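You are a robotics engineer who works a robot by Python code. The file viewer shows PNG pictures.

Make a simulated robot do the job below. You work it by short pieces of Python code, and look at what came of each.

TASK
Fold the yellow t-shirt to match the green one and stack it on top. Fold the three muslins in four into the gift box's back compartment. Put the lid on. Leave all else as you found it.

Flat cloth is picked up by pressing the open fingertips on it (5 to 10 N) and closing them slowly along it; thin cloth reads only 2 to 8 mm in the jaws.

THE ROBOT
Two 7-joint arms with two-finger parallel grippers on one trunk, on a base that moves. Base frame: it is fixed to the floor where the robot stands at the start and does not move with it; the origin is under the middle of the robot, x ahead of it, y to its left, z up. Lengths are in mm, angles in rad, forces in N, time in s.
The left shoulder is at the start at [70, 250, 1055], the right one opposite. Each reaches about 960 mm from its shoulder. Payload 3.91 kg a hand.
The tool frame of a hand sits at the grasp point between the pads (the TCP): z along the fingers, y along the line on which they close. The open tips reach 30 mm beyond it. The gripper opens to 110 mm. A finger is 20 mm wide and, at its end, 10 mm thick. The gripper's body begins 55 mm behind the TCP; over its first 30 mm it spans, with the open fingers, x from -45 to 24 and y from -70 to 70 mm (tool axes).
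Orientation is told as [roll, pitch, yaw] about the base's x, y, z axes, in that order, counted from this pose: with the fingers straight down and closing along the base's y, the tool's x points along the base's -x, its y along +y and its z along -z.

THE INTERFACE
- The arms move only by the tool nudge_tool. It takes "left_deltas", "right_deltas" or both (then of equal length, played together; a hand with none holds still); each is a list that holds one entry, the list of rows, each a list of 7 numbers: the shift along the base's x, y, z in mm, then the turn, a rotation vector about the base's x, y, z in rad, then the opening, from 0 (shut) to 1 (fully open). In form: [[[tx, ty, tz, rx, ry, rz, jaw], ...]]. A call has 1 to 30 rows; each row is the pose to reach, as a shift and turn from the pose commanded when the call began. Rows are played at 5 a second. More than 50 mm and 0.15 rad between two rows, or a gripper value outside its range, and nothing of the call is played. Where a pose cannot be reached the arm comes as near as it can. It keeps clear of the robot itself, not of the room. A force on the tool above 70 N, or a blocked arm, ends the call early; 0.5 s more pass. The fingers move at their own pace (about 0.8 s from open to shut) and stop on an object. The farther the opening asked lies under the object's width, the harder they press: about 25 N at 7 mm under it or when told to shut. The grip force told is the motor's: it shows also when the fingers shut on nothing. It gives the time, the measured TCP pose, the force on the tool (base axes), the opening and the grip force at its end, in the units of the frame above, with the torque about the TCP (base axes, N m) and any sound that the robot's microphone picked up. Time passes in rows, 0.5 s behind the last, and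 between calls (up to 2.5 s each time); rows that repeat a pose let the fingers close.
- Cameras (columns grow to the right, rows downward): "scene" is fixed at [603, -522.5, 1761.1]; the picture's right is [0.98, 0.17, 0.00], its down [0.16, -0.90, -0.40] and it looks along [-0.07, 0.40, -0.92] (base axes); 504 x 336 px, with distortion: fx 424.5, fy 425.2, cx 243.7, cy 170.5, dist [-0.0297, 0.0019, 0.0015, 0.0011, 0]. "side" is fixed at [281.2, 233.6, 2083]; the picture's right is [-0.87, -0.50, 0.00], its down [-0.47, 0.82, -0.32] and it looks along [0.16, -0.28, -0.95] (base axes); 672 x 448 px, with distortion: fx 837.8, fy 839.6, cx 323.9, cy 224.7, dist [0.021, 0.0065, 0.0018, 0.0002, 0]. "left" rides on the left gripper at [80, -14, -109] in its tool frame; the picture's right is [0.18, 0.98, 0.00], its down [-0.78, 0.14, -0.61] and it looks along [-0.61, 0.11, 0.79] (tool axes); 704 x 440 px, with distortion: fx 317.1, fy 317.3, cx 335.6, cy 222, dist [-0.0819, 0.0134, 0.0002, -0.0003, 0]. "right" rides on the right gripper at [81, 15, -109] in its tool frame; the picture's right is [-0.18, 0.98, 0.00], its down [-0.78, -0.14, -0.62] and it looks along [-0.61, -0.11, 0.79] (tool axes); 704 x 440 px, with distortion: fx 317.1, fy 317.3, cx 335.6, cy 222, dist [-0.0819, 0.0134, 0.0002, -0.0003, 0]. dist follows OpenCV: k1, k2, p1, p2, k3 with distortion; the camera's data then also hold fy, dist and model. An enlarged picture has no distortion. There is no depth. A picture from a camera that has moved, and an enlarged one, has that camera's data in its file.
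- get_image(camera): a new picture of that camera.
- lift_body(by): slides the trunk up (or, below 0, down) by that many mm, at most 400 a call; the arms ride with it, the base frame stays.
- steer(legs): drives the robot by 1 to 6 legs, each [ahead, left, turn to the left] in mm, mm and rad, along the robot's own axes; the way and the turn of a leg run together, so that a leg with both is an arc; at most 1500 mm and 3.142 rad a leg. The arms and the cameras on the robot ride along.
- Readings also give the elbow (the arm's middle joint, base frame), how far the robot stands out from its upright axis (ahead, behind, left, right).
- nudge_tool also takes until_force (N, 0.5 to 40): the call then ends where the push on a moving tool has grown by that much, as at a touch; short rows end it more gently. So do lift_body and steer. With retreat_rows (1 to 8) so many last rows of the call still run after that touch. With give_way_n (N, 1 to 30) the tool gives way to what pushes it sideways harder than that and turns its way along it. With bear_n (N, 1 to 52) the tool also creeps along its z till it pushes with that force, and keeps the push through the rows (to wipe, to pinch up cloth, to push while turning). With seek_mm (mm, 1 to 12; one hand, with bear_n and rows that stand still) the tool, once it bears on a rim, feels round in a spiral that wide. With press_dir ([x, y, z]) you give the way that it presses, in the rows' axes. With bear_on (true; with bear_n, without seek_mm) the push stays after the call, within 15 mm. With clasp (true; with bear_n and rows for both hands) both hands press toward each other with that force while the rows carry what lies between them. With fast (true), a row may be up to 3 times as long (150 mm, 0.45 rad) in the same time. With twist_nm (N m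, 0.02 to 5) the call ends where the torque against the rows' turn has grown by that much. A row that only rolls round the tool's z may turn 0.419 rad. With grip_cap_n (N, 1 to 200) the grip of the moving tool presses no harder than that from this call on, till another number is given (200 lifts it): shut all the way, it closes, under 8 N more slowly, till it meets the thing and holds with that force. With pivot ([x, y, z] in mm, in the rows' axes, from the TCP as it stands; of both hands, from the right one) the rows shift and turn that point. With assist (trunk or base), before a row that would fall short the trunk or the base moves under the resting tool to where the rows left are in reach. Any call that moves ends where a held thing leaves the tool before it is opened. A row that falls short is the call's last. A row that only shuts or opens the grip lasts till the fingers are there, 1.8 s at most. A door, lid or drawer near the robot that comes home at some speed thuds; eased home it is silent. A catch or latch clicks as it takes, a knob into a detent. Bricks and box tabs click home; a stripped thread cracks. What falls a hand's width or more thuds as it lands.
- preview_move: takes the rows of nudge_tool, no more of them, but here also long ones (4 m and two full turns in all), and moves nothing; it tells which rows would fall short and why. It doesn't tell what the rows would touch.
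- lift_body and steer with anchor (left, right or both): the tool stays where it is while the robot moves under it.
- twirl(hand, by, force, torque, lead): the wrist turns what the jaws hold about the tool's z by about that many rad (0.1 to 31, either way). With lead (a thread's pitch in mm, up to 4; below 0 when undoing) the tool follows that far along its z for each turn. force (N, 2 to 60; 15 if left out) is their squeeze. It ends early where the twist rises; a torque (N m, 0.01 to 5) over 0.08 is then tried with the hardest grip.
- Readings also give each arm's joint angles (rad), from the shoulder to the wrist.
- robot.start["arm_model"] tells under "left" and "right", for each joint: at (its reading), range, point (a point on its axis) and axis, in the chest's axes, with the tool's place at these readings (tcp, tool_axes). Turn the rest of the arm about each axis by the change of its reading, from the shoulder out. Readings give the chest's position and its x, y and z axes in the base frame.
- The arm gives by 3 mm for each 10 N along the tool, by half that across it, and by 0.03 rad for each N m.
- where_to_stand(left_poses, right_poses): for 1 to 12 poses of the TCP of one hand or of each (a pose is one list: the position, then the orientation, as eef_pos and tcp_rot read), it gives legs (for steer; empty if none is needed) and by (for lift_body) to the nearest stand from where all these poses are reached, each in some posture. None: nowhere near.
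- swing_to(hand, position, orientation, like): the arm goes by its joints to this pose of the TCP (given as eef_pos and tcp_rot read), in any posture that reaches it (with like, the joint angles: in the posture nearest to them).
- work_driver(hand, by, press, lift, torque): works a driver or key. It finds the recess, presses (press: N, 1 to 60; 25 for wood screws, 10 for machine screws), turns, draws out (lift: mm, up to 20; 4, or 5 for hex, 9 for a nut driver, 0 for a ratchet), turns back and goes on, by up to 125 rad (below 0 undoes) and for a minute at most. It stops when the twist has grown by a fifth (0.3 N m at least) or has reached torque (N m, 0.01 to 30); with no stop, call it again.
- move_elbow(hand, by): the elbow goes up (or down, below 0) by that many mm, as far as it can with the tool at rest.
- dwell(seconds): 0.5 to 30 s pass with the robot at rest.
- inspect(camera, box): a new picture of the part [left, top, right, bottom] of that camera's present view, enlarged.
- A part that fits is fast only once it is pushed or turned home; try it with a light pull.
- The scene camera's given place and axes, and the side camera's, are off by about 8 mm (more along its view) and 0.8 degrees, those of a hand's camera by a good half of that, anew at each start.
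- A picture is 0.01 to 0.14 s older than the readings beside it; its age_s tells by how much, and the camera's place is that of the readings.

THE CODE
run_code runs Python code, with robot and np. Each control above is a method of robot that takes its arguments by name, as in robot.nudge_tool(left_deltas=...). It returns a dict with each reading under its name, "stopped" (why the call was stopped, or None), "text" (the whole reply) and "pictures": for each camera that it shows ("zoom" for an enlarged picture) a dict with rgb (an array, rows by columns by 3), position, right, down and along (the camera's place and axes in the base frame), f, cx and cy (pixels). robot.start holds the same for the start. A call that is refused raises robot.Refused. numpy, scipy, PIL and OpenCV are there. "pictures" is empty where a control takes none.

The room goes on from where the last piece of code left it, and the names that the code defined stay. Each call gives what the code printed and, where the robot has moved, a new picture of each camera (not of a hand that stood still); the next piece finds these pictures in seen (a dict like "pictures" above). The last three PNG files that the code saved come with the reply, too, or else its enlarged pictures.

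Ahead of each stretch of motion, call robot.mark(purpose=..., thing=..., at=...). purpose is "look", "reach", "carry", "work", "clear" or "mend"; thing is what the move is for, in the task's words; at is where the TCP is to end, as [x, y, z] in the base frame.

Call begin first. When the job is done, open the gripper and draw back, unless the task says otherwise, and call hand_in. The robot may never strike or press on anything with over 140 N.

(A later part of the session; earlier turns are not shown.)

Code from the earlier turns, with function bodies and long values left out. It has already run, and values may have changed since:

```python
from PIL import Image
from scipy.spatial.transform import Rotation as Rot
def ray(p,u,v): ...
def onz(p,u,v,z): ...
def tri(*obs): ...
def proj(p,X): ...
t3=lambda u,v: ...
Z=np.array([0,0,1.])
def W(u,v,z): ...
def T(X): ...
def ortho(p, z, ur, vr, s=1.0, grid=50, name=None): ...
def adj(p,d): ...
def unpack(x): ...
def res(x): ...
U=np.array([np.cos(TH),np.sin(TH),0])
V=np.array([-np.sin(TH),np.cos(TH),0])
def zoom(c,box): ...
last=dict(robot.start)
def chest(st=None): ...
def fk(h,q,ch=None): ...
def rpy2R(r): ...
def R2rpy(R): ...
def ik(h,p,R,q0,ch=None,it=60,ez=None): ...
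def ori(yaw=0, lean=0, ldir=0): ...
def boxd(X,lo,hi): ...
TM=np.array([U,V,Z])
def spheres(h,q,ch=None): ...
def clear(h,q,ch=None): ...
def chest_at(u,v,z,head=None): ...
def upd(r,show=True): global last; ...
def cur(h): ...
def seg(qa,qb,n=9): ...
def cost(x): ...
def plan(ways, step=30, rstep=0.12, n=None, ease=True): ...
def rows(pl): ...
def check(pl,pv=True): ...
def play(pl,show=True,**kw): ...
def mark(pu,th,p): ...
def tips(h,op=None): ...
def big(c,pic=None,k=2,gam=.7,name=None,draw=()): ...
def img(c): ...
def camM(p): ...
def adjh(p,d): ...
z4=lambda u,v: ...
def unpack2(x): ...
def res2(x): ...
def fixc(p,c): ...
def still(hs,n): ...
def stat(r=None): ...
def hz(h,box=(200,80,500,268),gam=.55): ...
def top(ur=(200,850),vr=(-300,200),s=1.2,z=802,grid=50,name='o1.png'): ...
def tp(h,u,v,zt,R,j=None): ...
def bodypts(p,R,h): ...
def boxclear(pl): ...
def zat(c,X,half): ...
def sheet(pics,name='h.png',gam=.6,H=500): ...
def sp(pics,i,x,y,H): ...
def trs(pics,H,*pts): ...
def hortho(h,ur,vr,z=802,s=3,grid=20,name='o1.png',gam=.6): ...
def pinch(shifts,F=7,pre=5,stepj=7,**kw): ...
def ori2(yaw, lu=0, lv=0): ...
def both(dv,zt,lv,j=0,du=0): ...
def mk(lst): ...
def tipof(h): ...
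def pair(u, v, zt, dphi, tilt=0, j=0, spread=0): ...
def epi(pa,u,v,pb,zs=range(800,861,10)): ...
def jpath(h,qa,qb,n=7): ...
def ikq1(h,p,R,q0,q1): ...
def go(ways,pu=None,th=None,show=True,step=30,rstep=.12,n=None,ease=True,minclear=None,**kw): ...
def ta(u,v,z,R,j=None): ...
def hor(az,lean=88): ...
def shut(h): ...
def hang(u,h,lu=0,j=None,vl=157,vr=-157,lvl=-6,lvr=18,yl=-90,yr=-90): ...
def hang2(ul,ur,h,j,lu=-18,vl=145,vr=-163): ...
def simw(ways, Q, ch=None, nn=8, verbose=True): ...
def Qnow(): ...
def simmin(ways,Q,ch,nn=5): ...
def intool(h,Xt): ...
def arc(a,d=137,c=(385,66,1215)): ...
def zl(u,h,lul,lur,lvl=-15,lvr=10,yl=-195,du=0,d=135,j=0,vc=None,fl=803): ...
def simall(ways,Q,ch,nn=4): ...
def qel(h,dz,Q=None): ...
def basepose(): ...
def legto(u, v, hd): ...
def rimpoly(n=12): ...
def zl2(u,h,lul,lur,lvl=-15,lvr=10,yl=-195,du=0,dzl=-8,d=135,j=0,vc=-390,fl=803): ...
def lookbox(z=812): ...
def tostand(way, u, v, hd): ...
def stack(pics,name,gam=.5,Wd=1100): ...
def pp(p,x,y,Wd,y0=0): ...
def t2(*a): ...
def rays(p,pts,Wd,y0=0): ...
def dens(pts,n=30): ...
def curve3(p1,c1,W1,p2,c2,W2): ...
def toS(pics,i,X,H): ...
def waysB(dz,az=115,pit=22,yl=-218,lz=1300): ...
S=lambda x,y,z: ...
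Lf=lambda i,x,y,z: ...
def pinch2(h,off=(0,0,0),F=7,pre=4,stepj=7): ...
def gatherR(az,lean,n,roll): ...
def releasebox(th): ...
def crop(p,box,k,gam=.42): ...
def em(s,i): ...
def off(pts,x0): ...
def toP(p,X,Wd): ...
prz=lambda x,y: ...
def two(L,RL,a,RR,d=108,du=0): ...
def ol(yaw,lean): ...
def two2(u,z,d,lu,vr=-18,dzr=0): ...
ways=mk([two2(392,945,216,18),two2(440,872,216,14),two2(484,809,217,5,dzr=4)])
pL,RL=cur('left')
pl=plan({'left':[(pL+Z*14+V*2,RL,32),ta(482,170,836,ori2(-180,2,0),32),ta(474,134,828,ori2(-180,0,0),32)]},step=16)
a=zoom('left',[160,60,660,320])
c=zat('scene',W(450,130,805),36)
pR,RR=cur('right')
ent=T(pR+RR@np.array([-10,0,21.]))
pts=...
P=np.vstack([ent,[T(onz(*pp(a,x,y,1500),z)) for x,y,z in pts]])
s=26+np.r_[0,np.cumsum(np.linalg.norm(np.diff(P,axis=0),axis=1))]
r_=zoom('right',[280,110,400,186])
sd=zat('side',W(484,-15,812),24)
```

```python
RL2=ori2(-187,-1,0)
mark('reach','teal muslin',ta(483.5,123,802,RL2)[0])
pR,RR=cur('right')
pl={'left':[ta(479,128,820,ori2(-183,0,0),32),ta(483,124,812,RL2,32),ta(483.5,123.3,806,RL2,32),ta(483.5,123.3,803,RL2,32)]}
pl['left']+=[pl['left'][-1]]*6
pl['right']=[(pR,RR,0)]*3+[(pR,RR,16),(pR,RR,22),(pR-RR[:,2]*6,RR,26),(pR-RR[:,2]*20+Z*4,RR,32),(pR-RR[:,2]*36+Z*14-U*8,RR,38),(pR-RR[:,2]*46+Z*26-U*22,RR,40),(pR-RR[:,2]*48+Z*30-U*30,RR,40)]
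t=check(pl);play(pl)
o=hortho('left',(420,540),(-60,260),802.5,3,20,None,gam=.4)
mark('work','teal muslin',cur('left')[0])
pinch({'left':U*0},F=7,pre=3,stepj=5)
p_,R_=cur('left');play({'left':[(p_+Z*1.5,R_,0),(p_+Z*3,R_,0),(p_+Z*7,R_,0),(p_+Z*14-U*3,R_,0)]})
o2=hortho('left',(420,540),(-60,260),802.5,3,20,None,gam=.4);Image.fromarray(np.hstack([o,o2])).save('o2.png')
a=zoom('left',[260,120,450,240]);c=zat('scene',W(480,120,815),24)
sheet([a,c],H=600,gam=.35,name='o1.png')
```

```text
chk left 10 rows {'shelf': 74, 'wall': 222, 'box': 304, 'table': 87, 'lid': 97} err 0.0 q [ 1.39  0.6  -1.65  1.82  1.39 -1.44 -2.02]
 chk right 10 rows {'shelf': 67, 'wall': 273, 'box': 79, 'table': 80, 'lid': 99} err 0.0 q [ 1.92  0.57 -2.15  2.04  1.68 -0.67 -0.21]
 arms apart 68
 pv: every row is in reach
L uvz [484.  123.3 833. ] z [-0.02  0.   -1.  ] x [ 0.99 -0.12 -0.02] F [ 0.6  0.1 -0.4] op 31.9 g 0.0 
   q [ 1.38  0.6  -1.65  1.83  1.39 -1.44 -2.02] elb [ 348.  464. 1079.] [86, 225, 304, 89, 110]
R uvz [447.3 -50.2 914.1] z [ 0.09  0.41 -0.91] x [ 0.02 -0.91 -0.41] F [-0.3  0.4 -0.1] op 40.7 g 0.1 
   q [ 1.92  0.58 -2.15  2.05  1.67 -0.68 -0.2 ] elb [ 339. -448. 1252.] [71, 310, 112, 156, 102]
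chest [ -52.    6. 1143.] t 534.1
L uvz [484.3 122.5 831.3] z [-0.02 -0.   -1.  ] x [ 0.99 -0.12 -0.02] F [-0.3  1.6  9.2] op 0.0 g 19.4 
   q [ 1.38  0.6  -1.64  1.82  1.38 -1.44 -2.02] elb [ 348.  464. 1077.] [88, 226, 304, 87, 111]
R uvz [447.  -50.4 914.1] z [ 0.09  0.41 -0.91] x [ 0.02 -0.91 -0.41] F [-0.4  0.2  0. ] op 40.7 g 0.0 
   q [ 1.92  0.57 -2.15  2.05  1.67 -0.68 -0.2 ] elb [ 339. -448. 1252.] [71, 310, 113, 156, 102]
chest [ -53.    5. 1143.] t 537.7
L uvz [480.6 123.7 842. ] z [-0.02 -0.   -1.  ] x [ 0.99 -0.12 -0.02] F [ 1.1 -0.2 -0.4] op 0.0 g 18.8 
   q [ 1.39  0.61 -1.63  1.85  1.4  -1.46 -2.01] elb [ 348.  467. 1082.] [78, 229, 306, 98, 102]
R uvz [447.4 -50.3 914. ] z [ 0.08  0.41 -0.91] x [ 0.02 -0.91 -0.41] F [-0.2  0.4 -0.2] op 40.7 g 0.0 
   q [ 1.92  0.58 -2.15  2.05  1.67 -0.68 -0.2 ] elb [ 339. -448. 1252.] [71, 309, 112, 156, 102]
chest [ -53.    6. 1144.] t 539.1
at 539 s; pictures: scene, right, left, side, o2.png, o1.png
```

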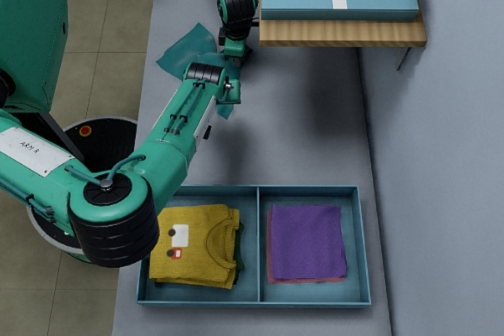

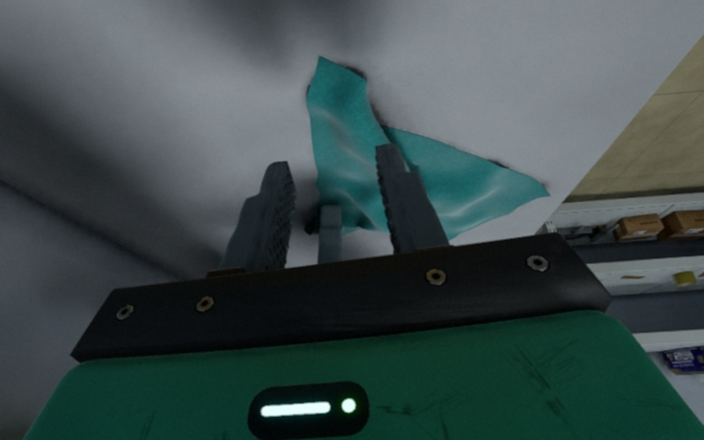

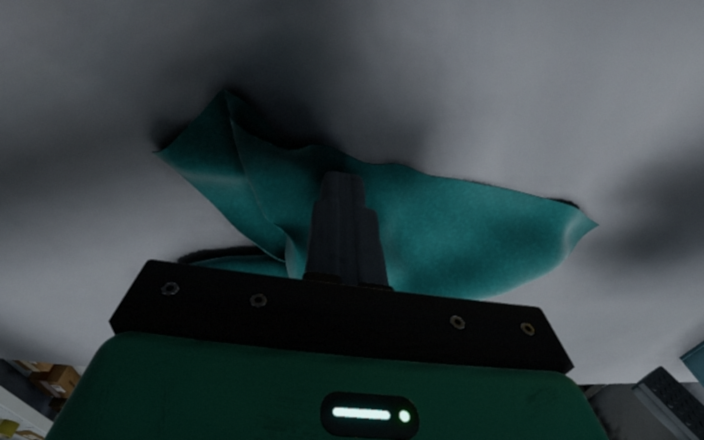

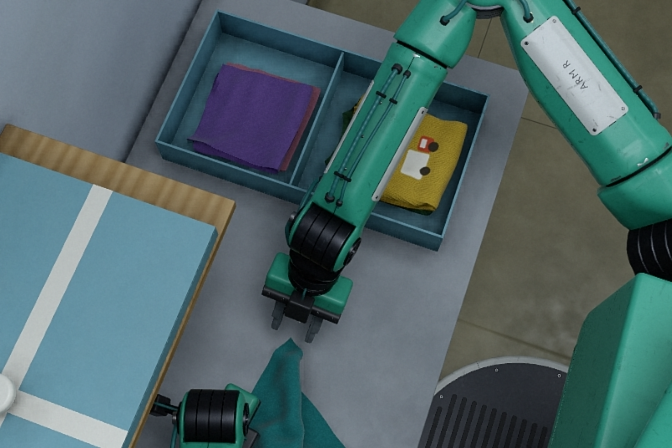

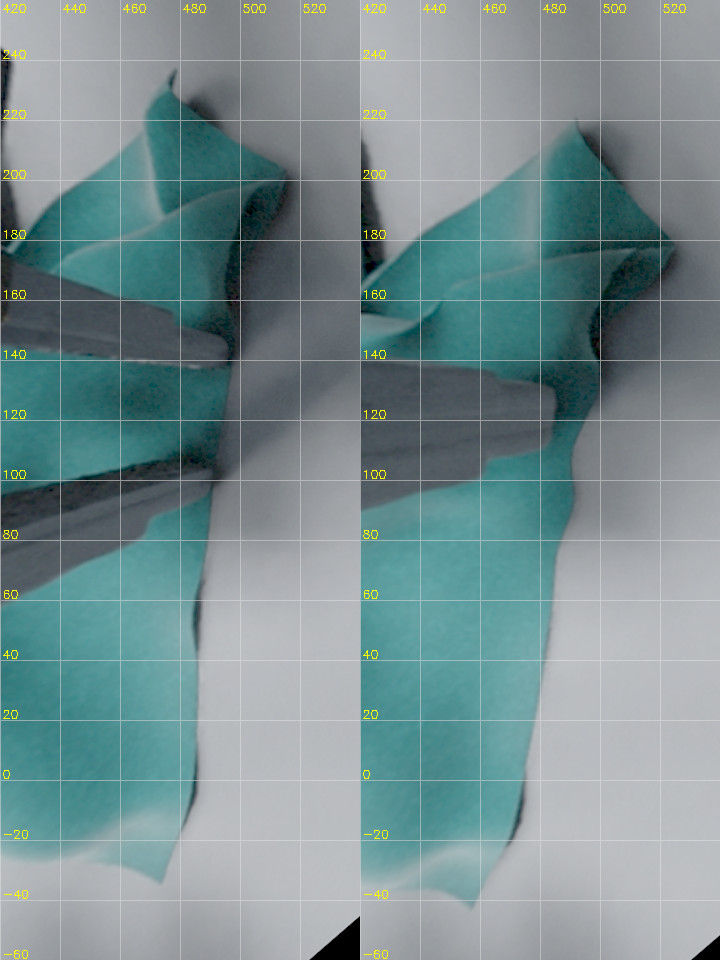

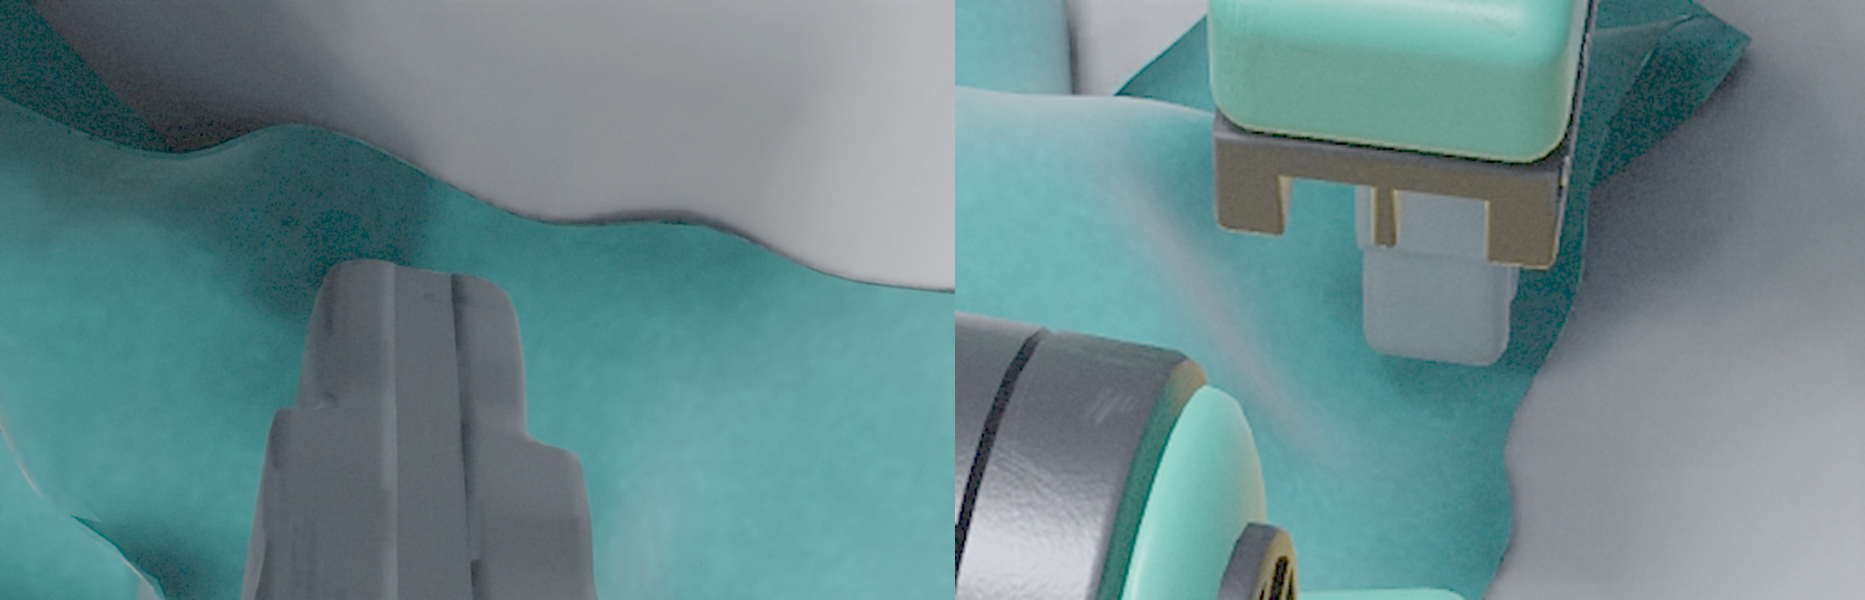

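```python
RL3=ori2(-185,2,0)
go({'left':[ta(488,160,830,RL3,0),ta(498,196,820,RL3,0),ta(499,199,805,RL3,0)]},'mend','teal muslin',step=18,show=False)
p_,R_=cur('left')
pl={'left':[(p_,R_,0)]*2+[(p_+V*d+U*d*.05,R_,0) for d in (6,18,33,48,62,72,76)]}
mark('mend','teal muslin',pl['left'][-1][0]);play(pl,bear_n=3)
p_,R_=cur('left')
go({'left':[(p_+Z*14,R_,6),ta(496,200,835,RL3,24),ta(488,140,826,ori2(-186,0,0),32)]},'reach','teal muslin',step=22)
hortho('left',(420,560),(-60,320),802.5,2.6,20,'o1.png',gam=.4);a=zoom('left',[60,40,660,300]);stack([a],'o2.png',gam=.4,Wd=1600);c=zat('scene',W(470,150,805),45);stack([c],'o3.png',gam=.5,Wd=1100)
```

```text
chk left 6 rows {'shelf': 64, 'wall': 215, 'box': 314, 'table': 88, 'lid': 87} err 0.0 q [ 1.38  0.76 -1.64  1.85  1.35 -1.4  -2.11]
 arms apart 118
 pv: every row is in reach
L uvz [502.  274.7 831.2] z [ 0.03 -0.   -1.  ] x [ 1.   -0.09  0.03] F [ 0.4 -0.8  3. ] op 0.0 g 19.8 
   q [ 1.36  0.92 -1.61  1.85  1.36 -1.38 -2.27] elb [ 267.  561. 1089.] [84, 213, 455, 88, 108]
R uvz [447.4 -49.7 914. ] z [ 0.08  0.41 -0.91] x [ 0.02 -0.91 -0.41] F [-0.7  0.2 -0.2] op 40.7 g 0.1 
   q [ 1.92  0.57 -2.15  2.05  1.67 -0.68 -0.2 ] elb [ 339. -448. 1252.] [71, 310, 113, 156, 102]
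chest [ -53.    6. 1144.] t 542.9
 chk left 8 rows {'shelf': 56, 'wall': 210, 'box': 324, 'table': 96, 'lid': 80} err 0.0 q [ 1.39  0.64 -1.6   1.84  1.39 -1.48 -2.03]
 arms apart 121
 pv: every row is in reach
L uvz [488.6 140.4 854.6] z [ 0.01  0.   -1.  ] x [ 0.99 -0.1   0.01] F [ 1.2  0.4 -0.5] op 31.2 g 0.0 
   q [ 1.39  0.65 -1.6   1.86  1.38 -1.48 -2.02] elb [ 340.  479. 1084.] [65, 224, 325, 111, 88]
R uvz [447.5 -50.  914. ] z [ 0.08  0.41 -0.91] x [ 0.02 -0.91 -0.41] F [-0.5  0.4 -0.2] op 40.7 g 0.1 
   q [ 1.92  0.57 -2.14  2.05  1.67 -0.68 -0.2 ] elb [ 339. -448. 1252.] [71, 309, 113, 156, 101]
chest [ -52.    6. 1143.] t 545.6
at 546 s; pictures: scene, left, side, o1.png, o2.png, o3.png
```

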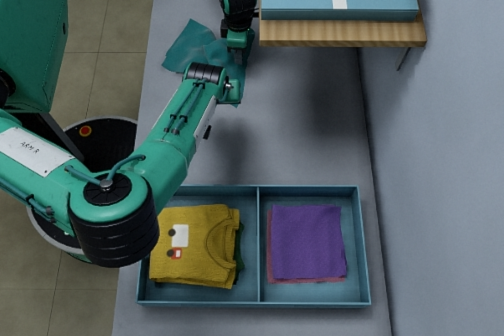

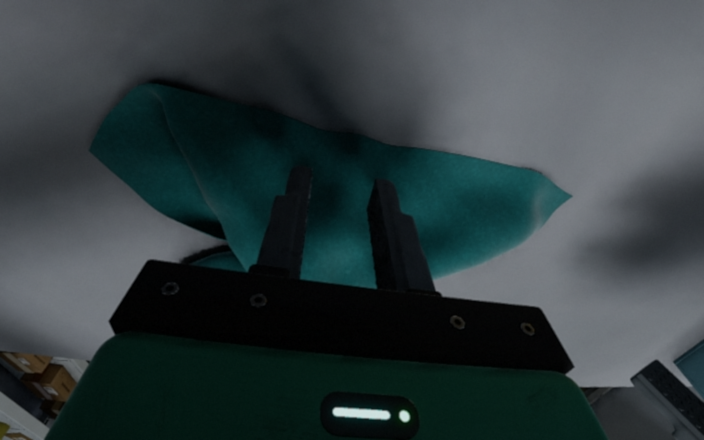

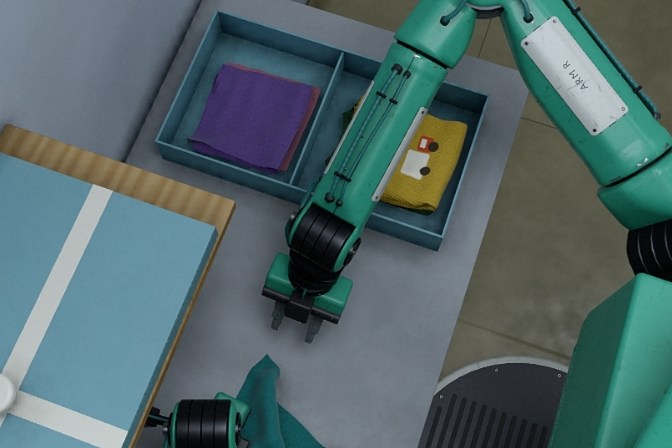

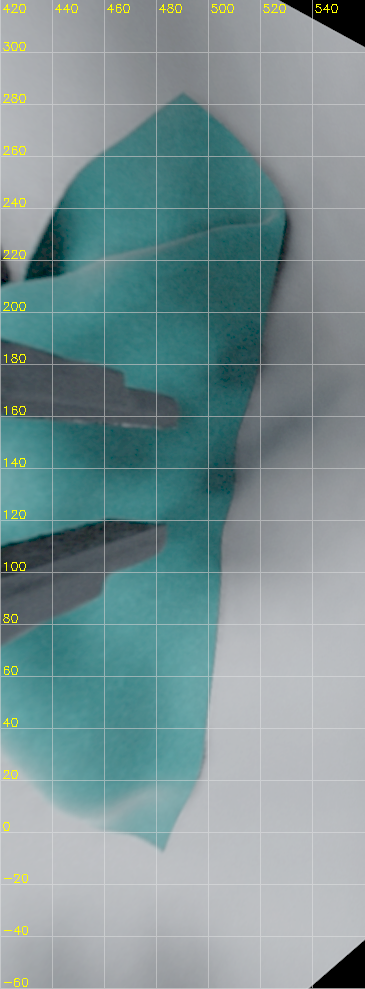

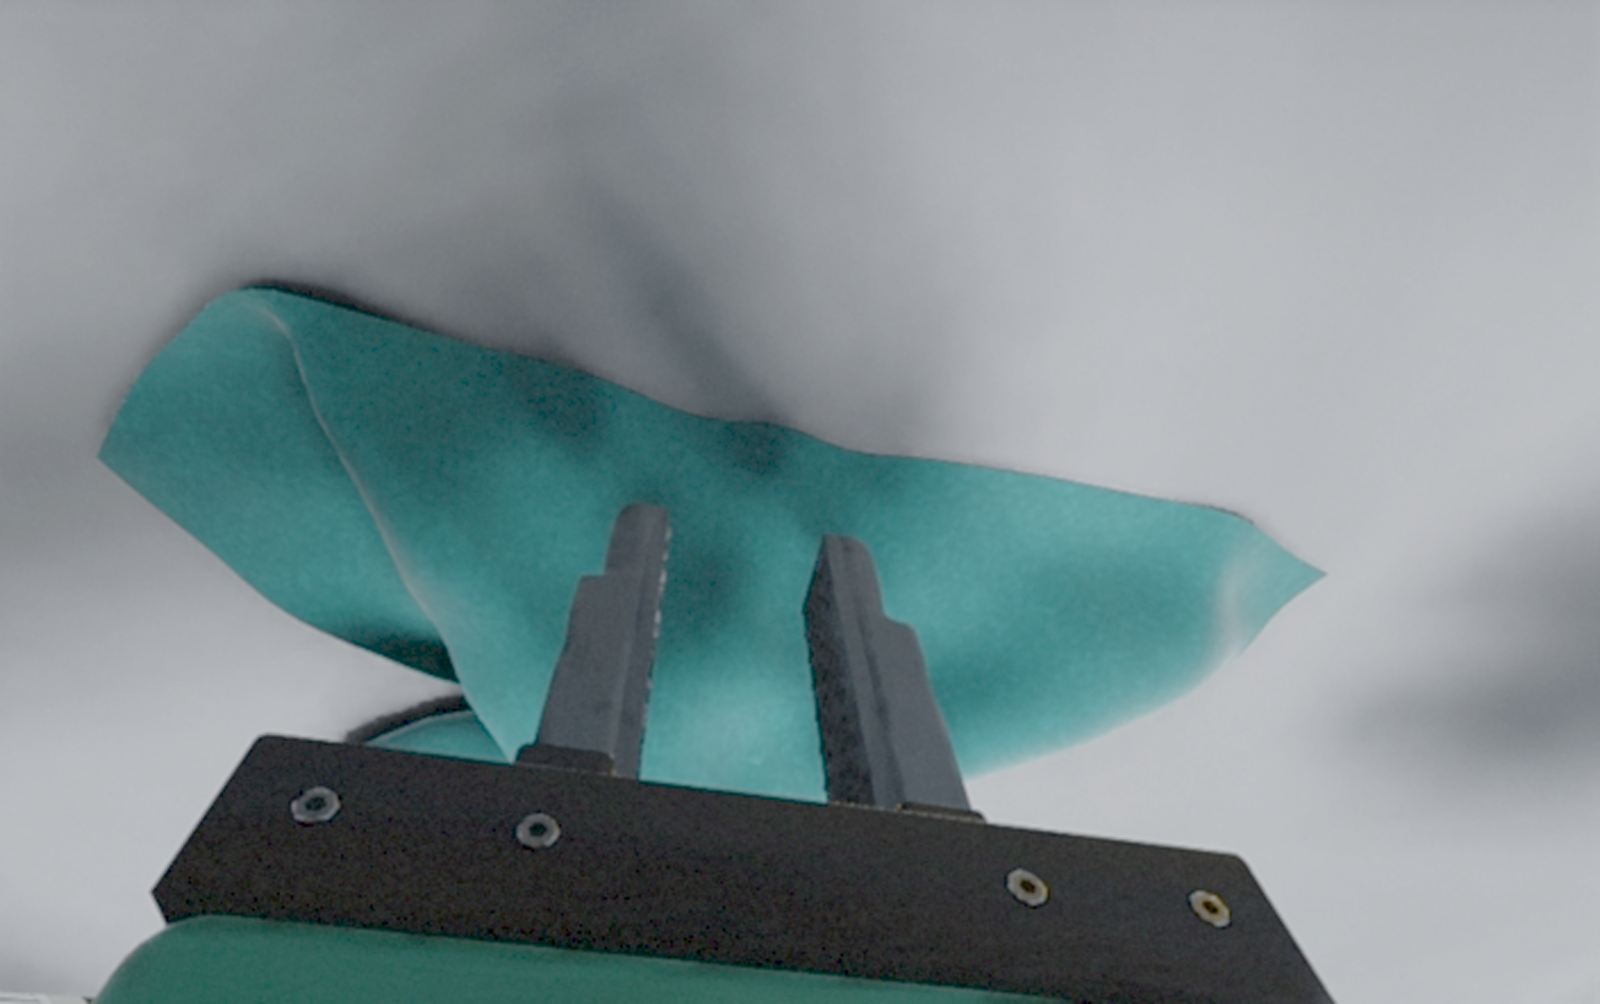

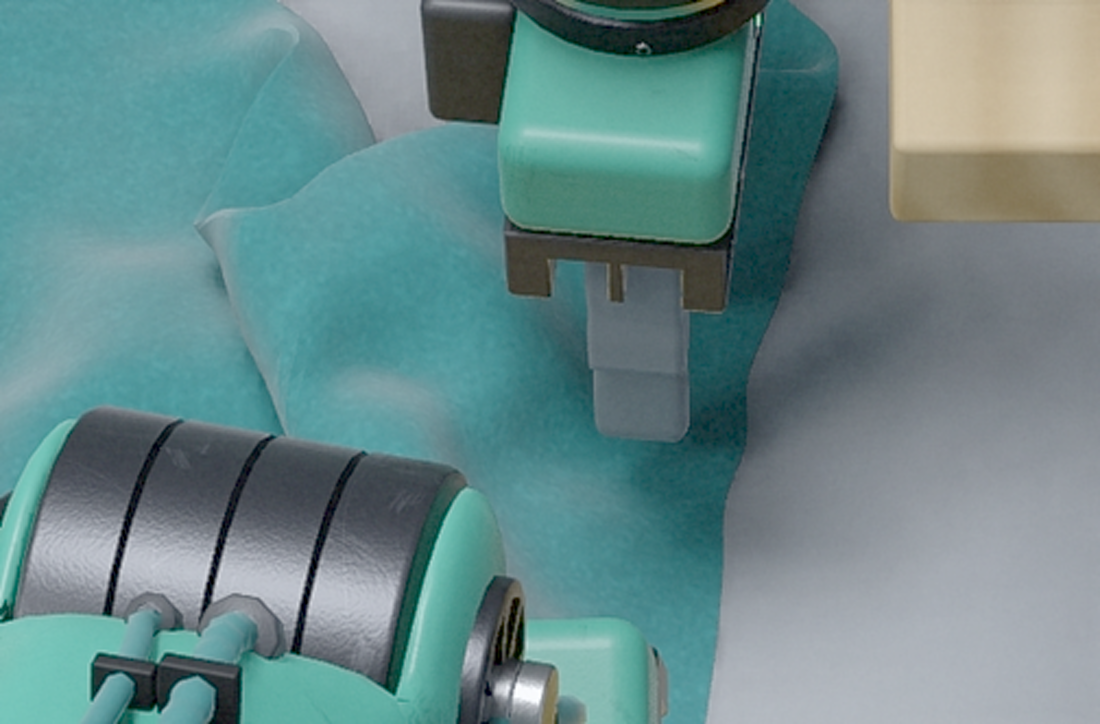

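```python
pts=[(1326,574,802),(1285,548,803),(1240,517,804),(1180,503,803),(1050,480,802),(950,462,802),(860,452,802),(810,433,802.5),(770,423,803),(705,417,802),(650,397,802),(560,362,802.5),(450,337,803),(350,308,804),(280,290,805),(240,289,805),(205,308,803),(150,365,802),(98,457,802)]
P=np.array([T(onz(*pp(a,x,y,1600),z)) for x,y,z in pts]);s=np.r_[0,np.cumsum(np.linalg.norm(np.diff(P,axis=0),axis=1))]
for p_,s_ in zip(P,s): print(p_.round(1),round(s_,1))
print('mid',[np.interp(s[-1]/2,s,P[:,i]).round(1) for i in range(2)])
```

```text
[482.2  -7.9 802. ] 0.0
[489.1   7.  803. ] 16.4
[496.9  22.6 804. ] 33.9
[498.8  37.4 803. ] 48.8
[501.6  68.9 802. ] 80.4
[504.1  92.8 802. ] 104.4
[504.9 113.4 802. ] 125.1
[508.6 125.3 802.5] 137.6
[510.3 134.4 803. ] 146.8
[510.2 148.5 802. ] 161.0
[513.6 160.5 802. ] 173.5
[519.7 179.3 802.5] 193.2
[523.2 201.2 803. ] 215.4
[527.6 219.8 804. ] 234.6
[530.2 232.2 805. ] 247.3
[529.7 239.9 805. ] 255.0
[525.  249.1 803. ] 265.5
[512.1 265.1 802. ] 286.1
[490.  284.7 802. ] 315.7
mid [np.float64(510.2), np.float64(145.4)]
at 546 s; pictures: none, as the robot has not moved
```

```python
RL2=ori2(-189,-1,0)
mark('reach','teal muslin',ta(499.5,149,802,RL2)[0])
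r0=play({'left':[ta(494,145,818,ori2(-188,0,0),30),ta(498.5,148,810,RL2,30),ta(499.5,148.7,805.5,RL2,30),ta(499.5,148.7,805.5,RL2,30)]},show=False)
F0=TM@np.array(last['left_ft_force']);M0=TM@np.array(last['left_wrist_torque'])
p_,R_=cur('left');play({'left':[(p_,R_,30)]*6},bear_n=9)
F1=TM@np.array(last['left_ft_force']);M1=TM@np.array(last['left_wrist_torque'])
dF=F1-F0;dM=M1-M0;print(dF.round(2),dM.round(3))
# torque about TCP of a force at r=(x,y,-30mm)
print('centre of pressure v offset mm',(1000*dM[0]-30*dF[1])/dF[2],' u offset',(-1000*dM[1]-30*dF[0])/dF[2])
hortho('left',(460,540),(90,210),802.5,6,10,'o1.png',gam=.4)
```

```text
L uvz [500.4 148.9 831.1] z [-0.02  0.   -1.  ] x [ 0.99 -0.16 -0.02] F [-0.2  1.   8.1] op 30.0 g 0.0 
   q [ 1.36  0.64 -1.61  1.79  1.38 -1.45 -2.14] elb [ 338.  478. 1073.] [82, 208, 329, 88, 106]
R uvz [447.3 -50.1 914.1] z [ 0.08  0.41 -0.91] x [ 0.02 -0.91 -0.41] F [-0.4  0.3  0. ] op 40.7 g 0.0 
   q [ 1.92  0.57 -2.14  2.05  1.67 -0.68 -0.2 ] elb [ 339. -448. 1252.] [71, 310, 113, 156, 102]
chest [ -53.    6. 1143.] t 548.8
[-1.25  1.02  8.5 ] [-0.07 -0.07 -0.01]
centre of pressure v offset mm -12.091573766168883  u offset 12.54837295933224
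at 549 s; pictures: scene, left, side, o1.png
```

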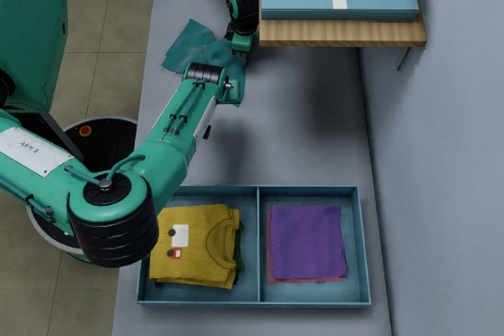

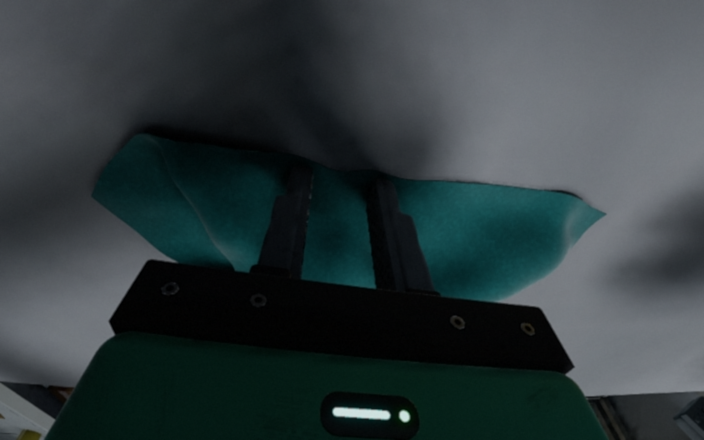

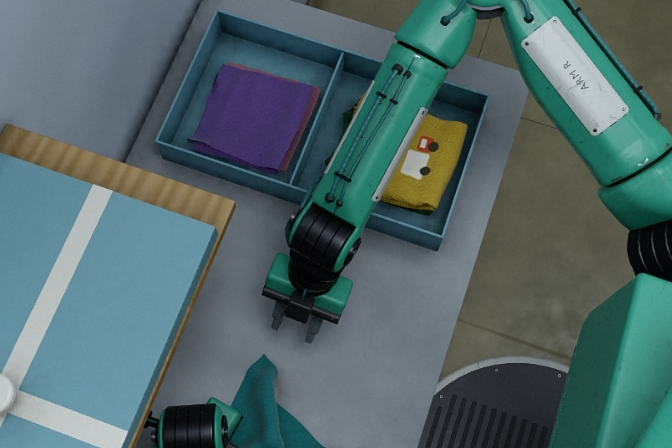

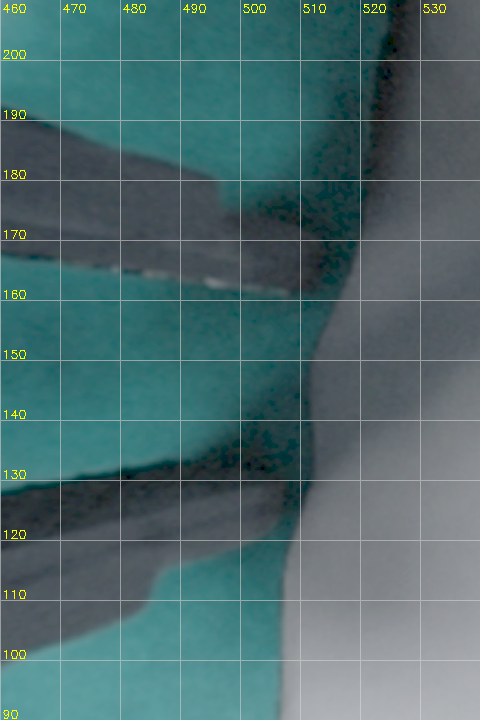

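```python
def cop():
    dF=TM@np.array(last['left_ft_force'])-F0;dM=TM@np.array(last['left_wrist_torque'])-M0
    print(dF.round(2),dM.round(3),'cop v',round((1000*dM[0]-30*dF[1])/dF[2],1),'u',round((-1000*dM[1]-30*dF[0])/dF[2],1))
tp_=tipof('left');_,R_=cur('left')
Rn=Rot.from_rotvec(-U*np.radians(0.8)-V*np.radians(0.6)).as_matrix()@R_;print(TM@Rn[:,2],TM@R_[:,2])
mark('work','teal muslin',tp_-30*Rn[:,2])
play({'left':[(tp_-30*Rn[:,2],Rn,30)]*4},bear_n=9);cop()
```

```text
[-0.01 -0.01 -1.  ] [-0.02  0.   -1.  ]
L uvz [500.1 148.8 831. ] z [-0.01 -0.01 -1.  ] x [ 0.99 -0.16 -0.  ] F [1.2 0.8 9.7] op 30.4 g 0.1 
   q [ 1.36  0.65 -1.61  1.8   1.37 -1.44 -2.13] elb [ 337.  480. 1072.] [83, 210, 330, 87, 107]
R uvz [447.3 -50.1 914.2] z [ 0.09  0.41 -0.91] x [ 0.02 -0.91 -0.41] F [-0.4  0.4  0. ] op 40.7 g 0.0 
   q [ 1.92  0.57 -2.14  2.05  1.67 -0.68 -0.2 ] elb [ 339. -448. 1252.] [71, 310, 113, 157, 102]
chest [ -53.    5. 1143.] t 549.8
[ 0.25  0.87 10.1 ] [ 0.06 -0.11  0.  ] cop v 3.6 u 10.3
at 550 s; pictures: scene, side
```

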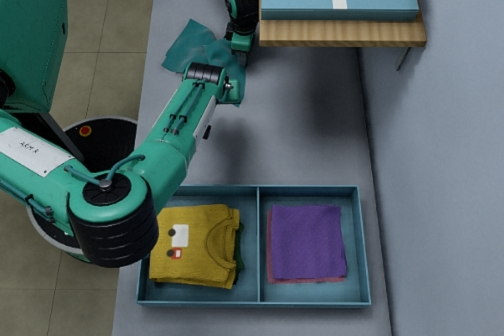

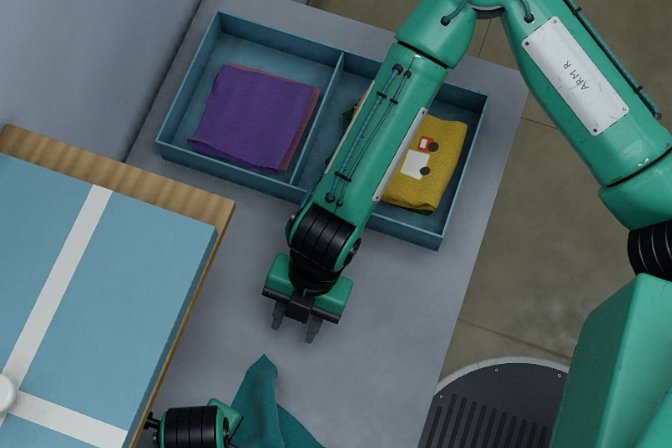

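```python
pinch({'left':U*0},F=9,pre=1,stepj=5)
o=hortho('left',(440,560),(-40,320),802.5,2.6,20,None,gam=.4)
a=zoom('left',[260,120,450,240]);c=zat('scene',W(500,148,810),24)
sheet([a,c],H=600,gam=.35,name='o1.png');Image.fromarray(o).save('o2.png')
```

```text
L uvz [500.  149.4 831.1] z [-0.   -0.01 -1.  ] x [ 0.99 -0.16  0.  ] F [ 2.2  1.  10. ] op 0.0 g 19.7 
   q [ 1.35  0.65 -1.6   1.81  1.37 -1.44 -2.14] elb [ 335.  482. 1071.] [84, 211, 331, 87, 108]
R uvz [447.3 -50.1 914.2] z [ 0.09  0.41 -0.91] x [ 0.02 -0.91 -0.41] F [-0.6  0.2 -0.2] op 40.7 g 0.1 
   q [ 1.92  0.57 -2.14  2.05  1.67 -0.68 -0.2 ] elb [ 339. -448. 1252.] [71, 310, 113, 156, 102]
chest [ -53.    6. 1143.] t 552.6
at 553 s; pictures: scene, left, side, o1.png, o2.png
```

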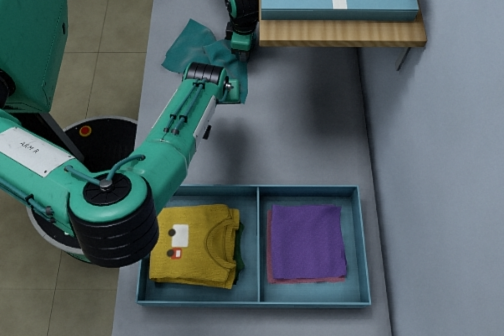

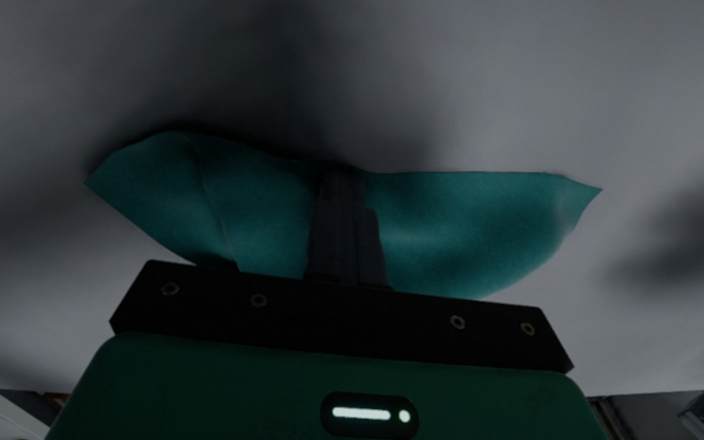

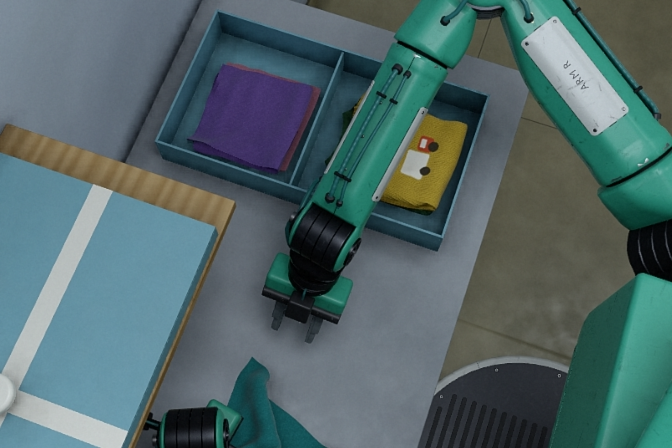

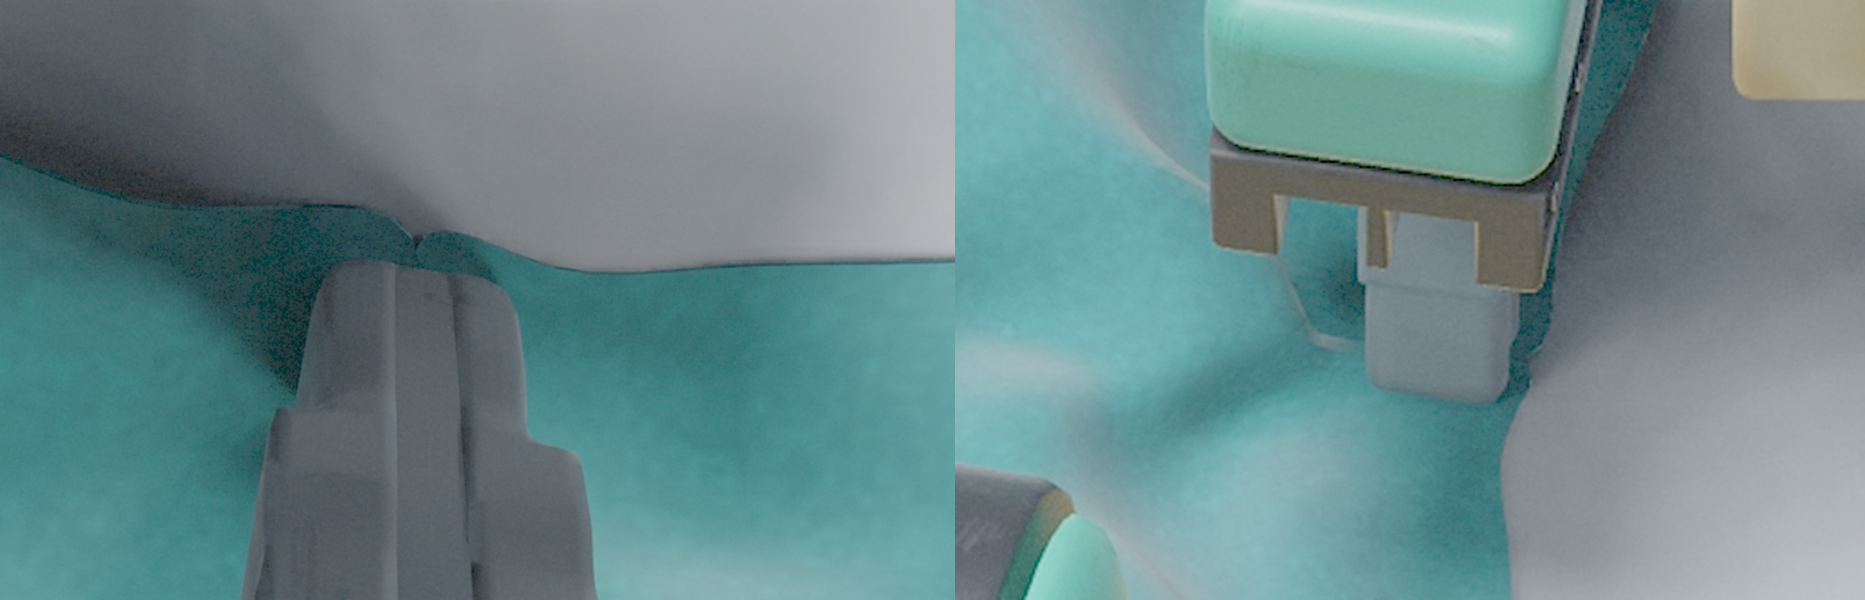

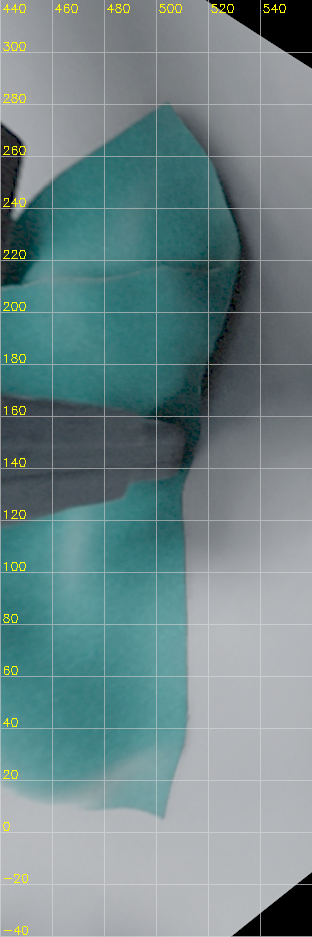

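```python
p_,Rb=cur('left')
mark('mend','teal muslin',p_+Z*9)
play({'left':[(p_+Z*4,Rb,0),(p_+Z*9,Rb,0),(p_+Z*11,Rb,20),(p_+Z*11,Rb,36),(p_+Z*9,Rb,42),(p_+Z*8,Rb,42)]})
o=hortho('left',(440,560),(-40,320),802.5,2.6,20,None,gam=.4)
a=zoom('left',[240,110,470,250]);c=zat('scene',W(500,148,810),24)
sheet([a,c],H=600,gam=.35,name='o1.png');Image.fromarray(o).save('o2.png')
```

```text
L uvz [499.5 149.2 834.2] z [-0.01 -0.01 -1.  ] x [ 0.99 -0.16 -0.01] F [ 0.7 -0.  -0.5] op 42.2 g 0.0 
   q [ 1.36  0.65 -1.6   1.81  1.38 -1.45 -2.13] elb [ 336.  483. 1073.] [81, 211, 331, 90, 105]
R uvz [447.5 -50.  914.1] z [ 0.09  0.41 -0.91] x [ 0.02 -0.91 -0.41] F [-0.4  0.4  0.1] op 40.7 g 0.2 
   q [ 1.92  0.57 -2.14  2.05  1.67 -0.68 -0.2 ] elb [ 339. -448. 1252.] [71, 309, 113, 156, 101]
chest [ -52.    6. 1143.] t 554.3
at 554 s; pictures: scene, left, side, o1.png, o2.png
```

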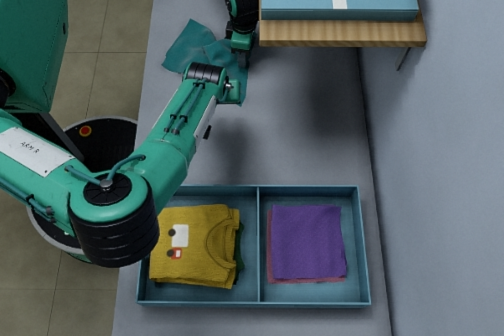

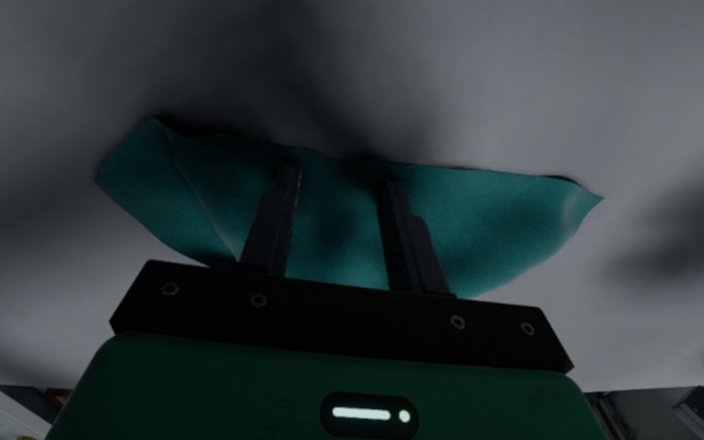

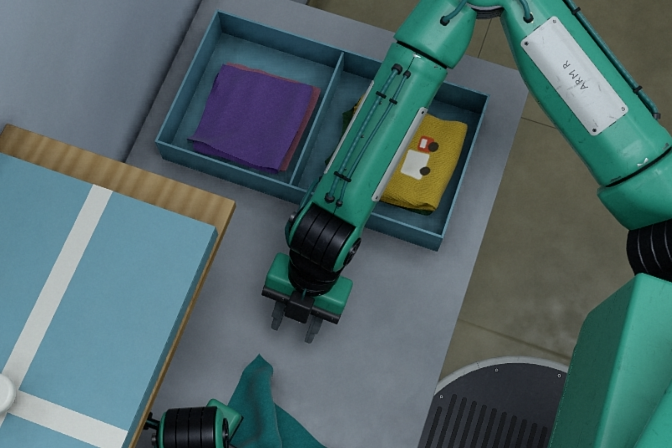

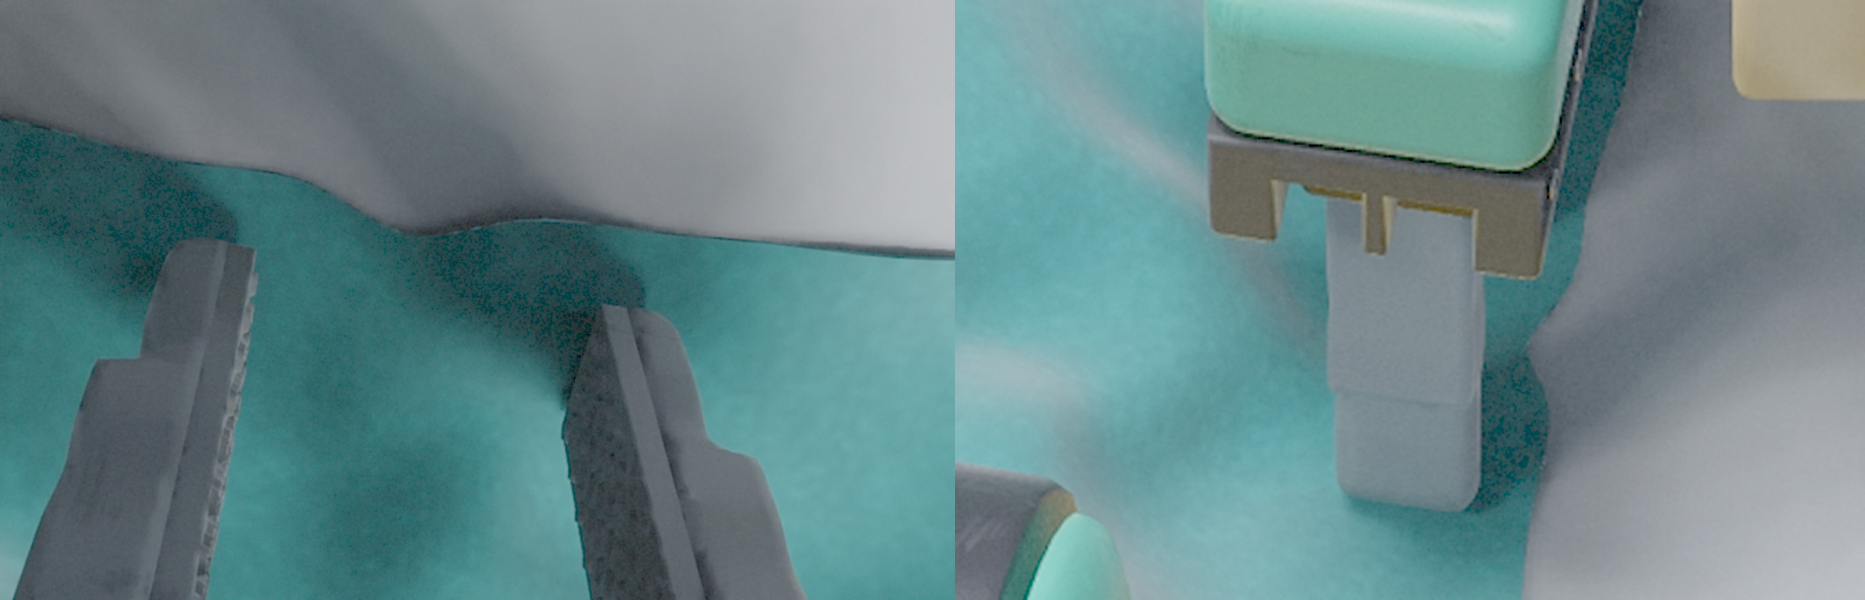

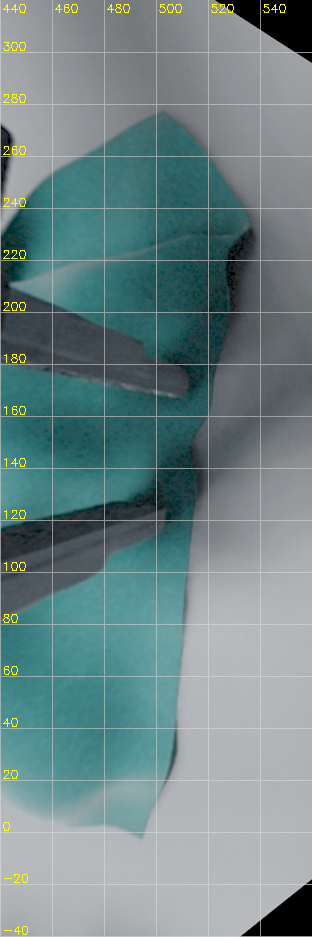

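```python
p_,R_=cur('left');mark('mend','teal muslin',p_-Z*3+U*3)
play({'left':[(p_+U*3+V*1.5,R_,46),(p_+U*4+V*2,R_,46)]},show=False)
p_,R_=cur('left');play({'left':[(p_,R_,46)]*4},bear_n=6,show=False);cop()
p_,R_=cur('left');play({'left':[(p_,R_,j) for j in (41,36,31,26,21,21)]},bear_n=6);cop()
a=zoom('left',[240,110,470,250]);c=zat('scene',W(500,148,810),24)
sheet([a,c],H=600,gam=.35,name='o1.png')
```

```text
[-0.23  0.44  7.9 ] [ 0.19 -0.05  0.  ] cop v 22.9 u 7.5
L uvz [504.1 151.5 831.1] z [-0.01 -0.01 -1.  ] x [ 0.99 -0.16 -0.01] F [0.8 1.1 6.2] op 20.1 g 0.8 
   q [ 1.35  0.65 -1.6   1.79  1.38 -1.45 -2.15] elb [ 336.  481. 1071.] [82, 206, 333, 88, 106]
R uvz [447.3 -50.  914.1] z [ 0.09  0.41 -0.91] x [ 0.02 -0.91 -0.41] F [-0.4  0.3 -0.1] op 40.7 g 0.0 
   q [ 1.92  0.57 -2.14  2.05  1.67 -0.68 -0.2 ] elb [ 339. -448. 1252.] [71, 310, 113, 156, 102]
chest [ -53.    6. 1143.] t 558.2
[-0.22  1.15  6.6 ] [ 0.09 -0.03  0.01] cop v 7.7 u 6.2
at 558 s; pictures: scene, left, side, o1.png
```

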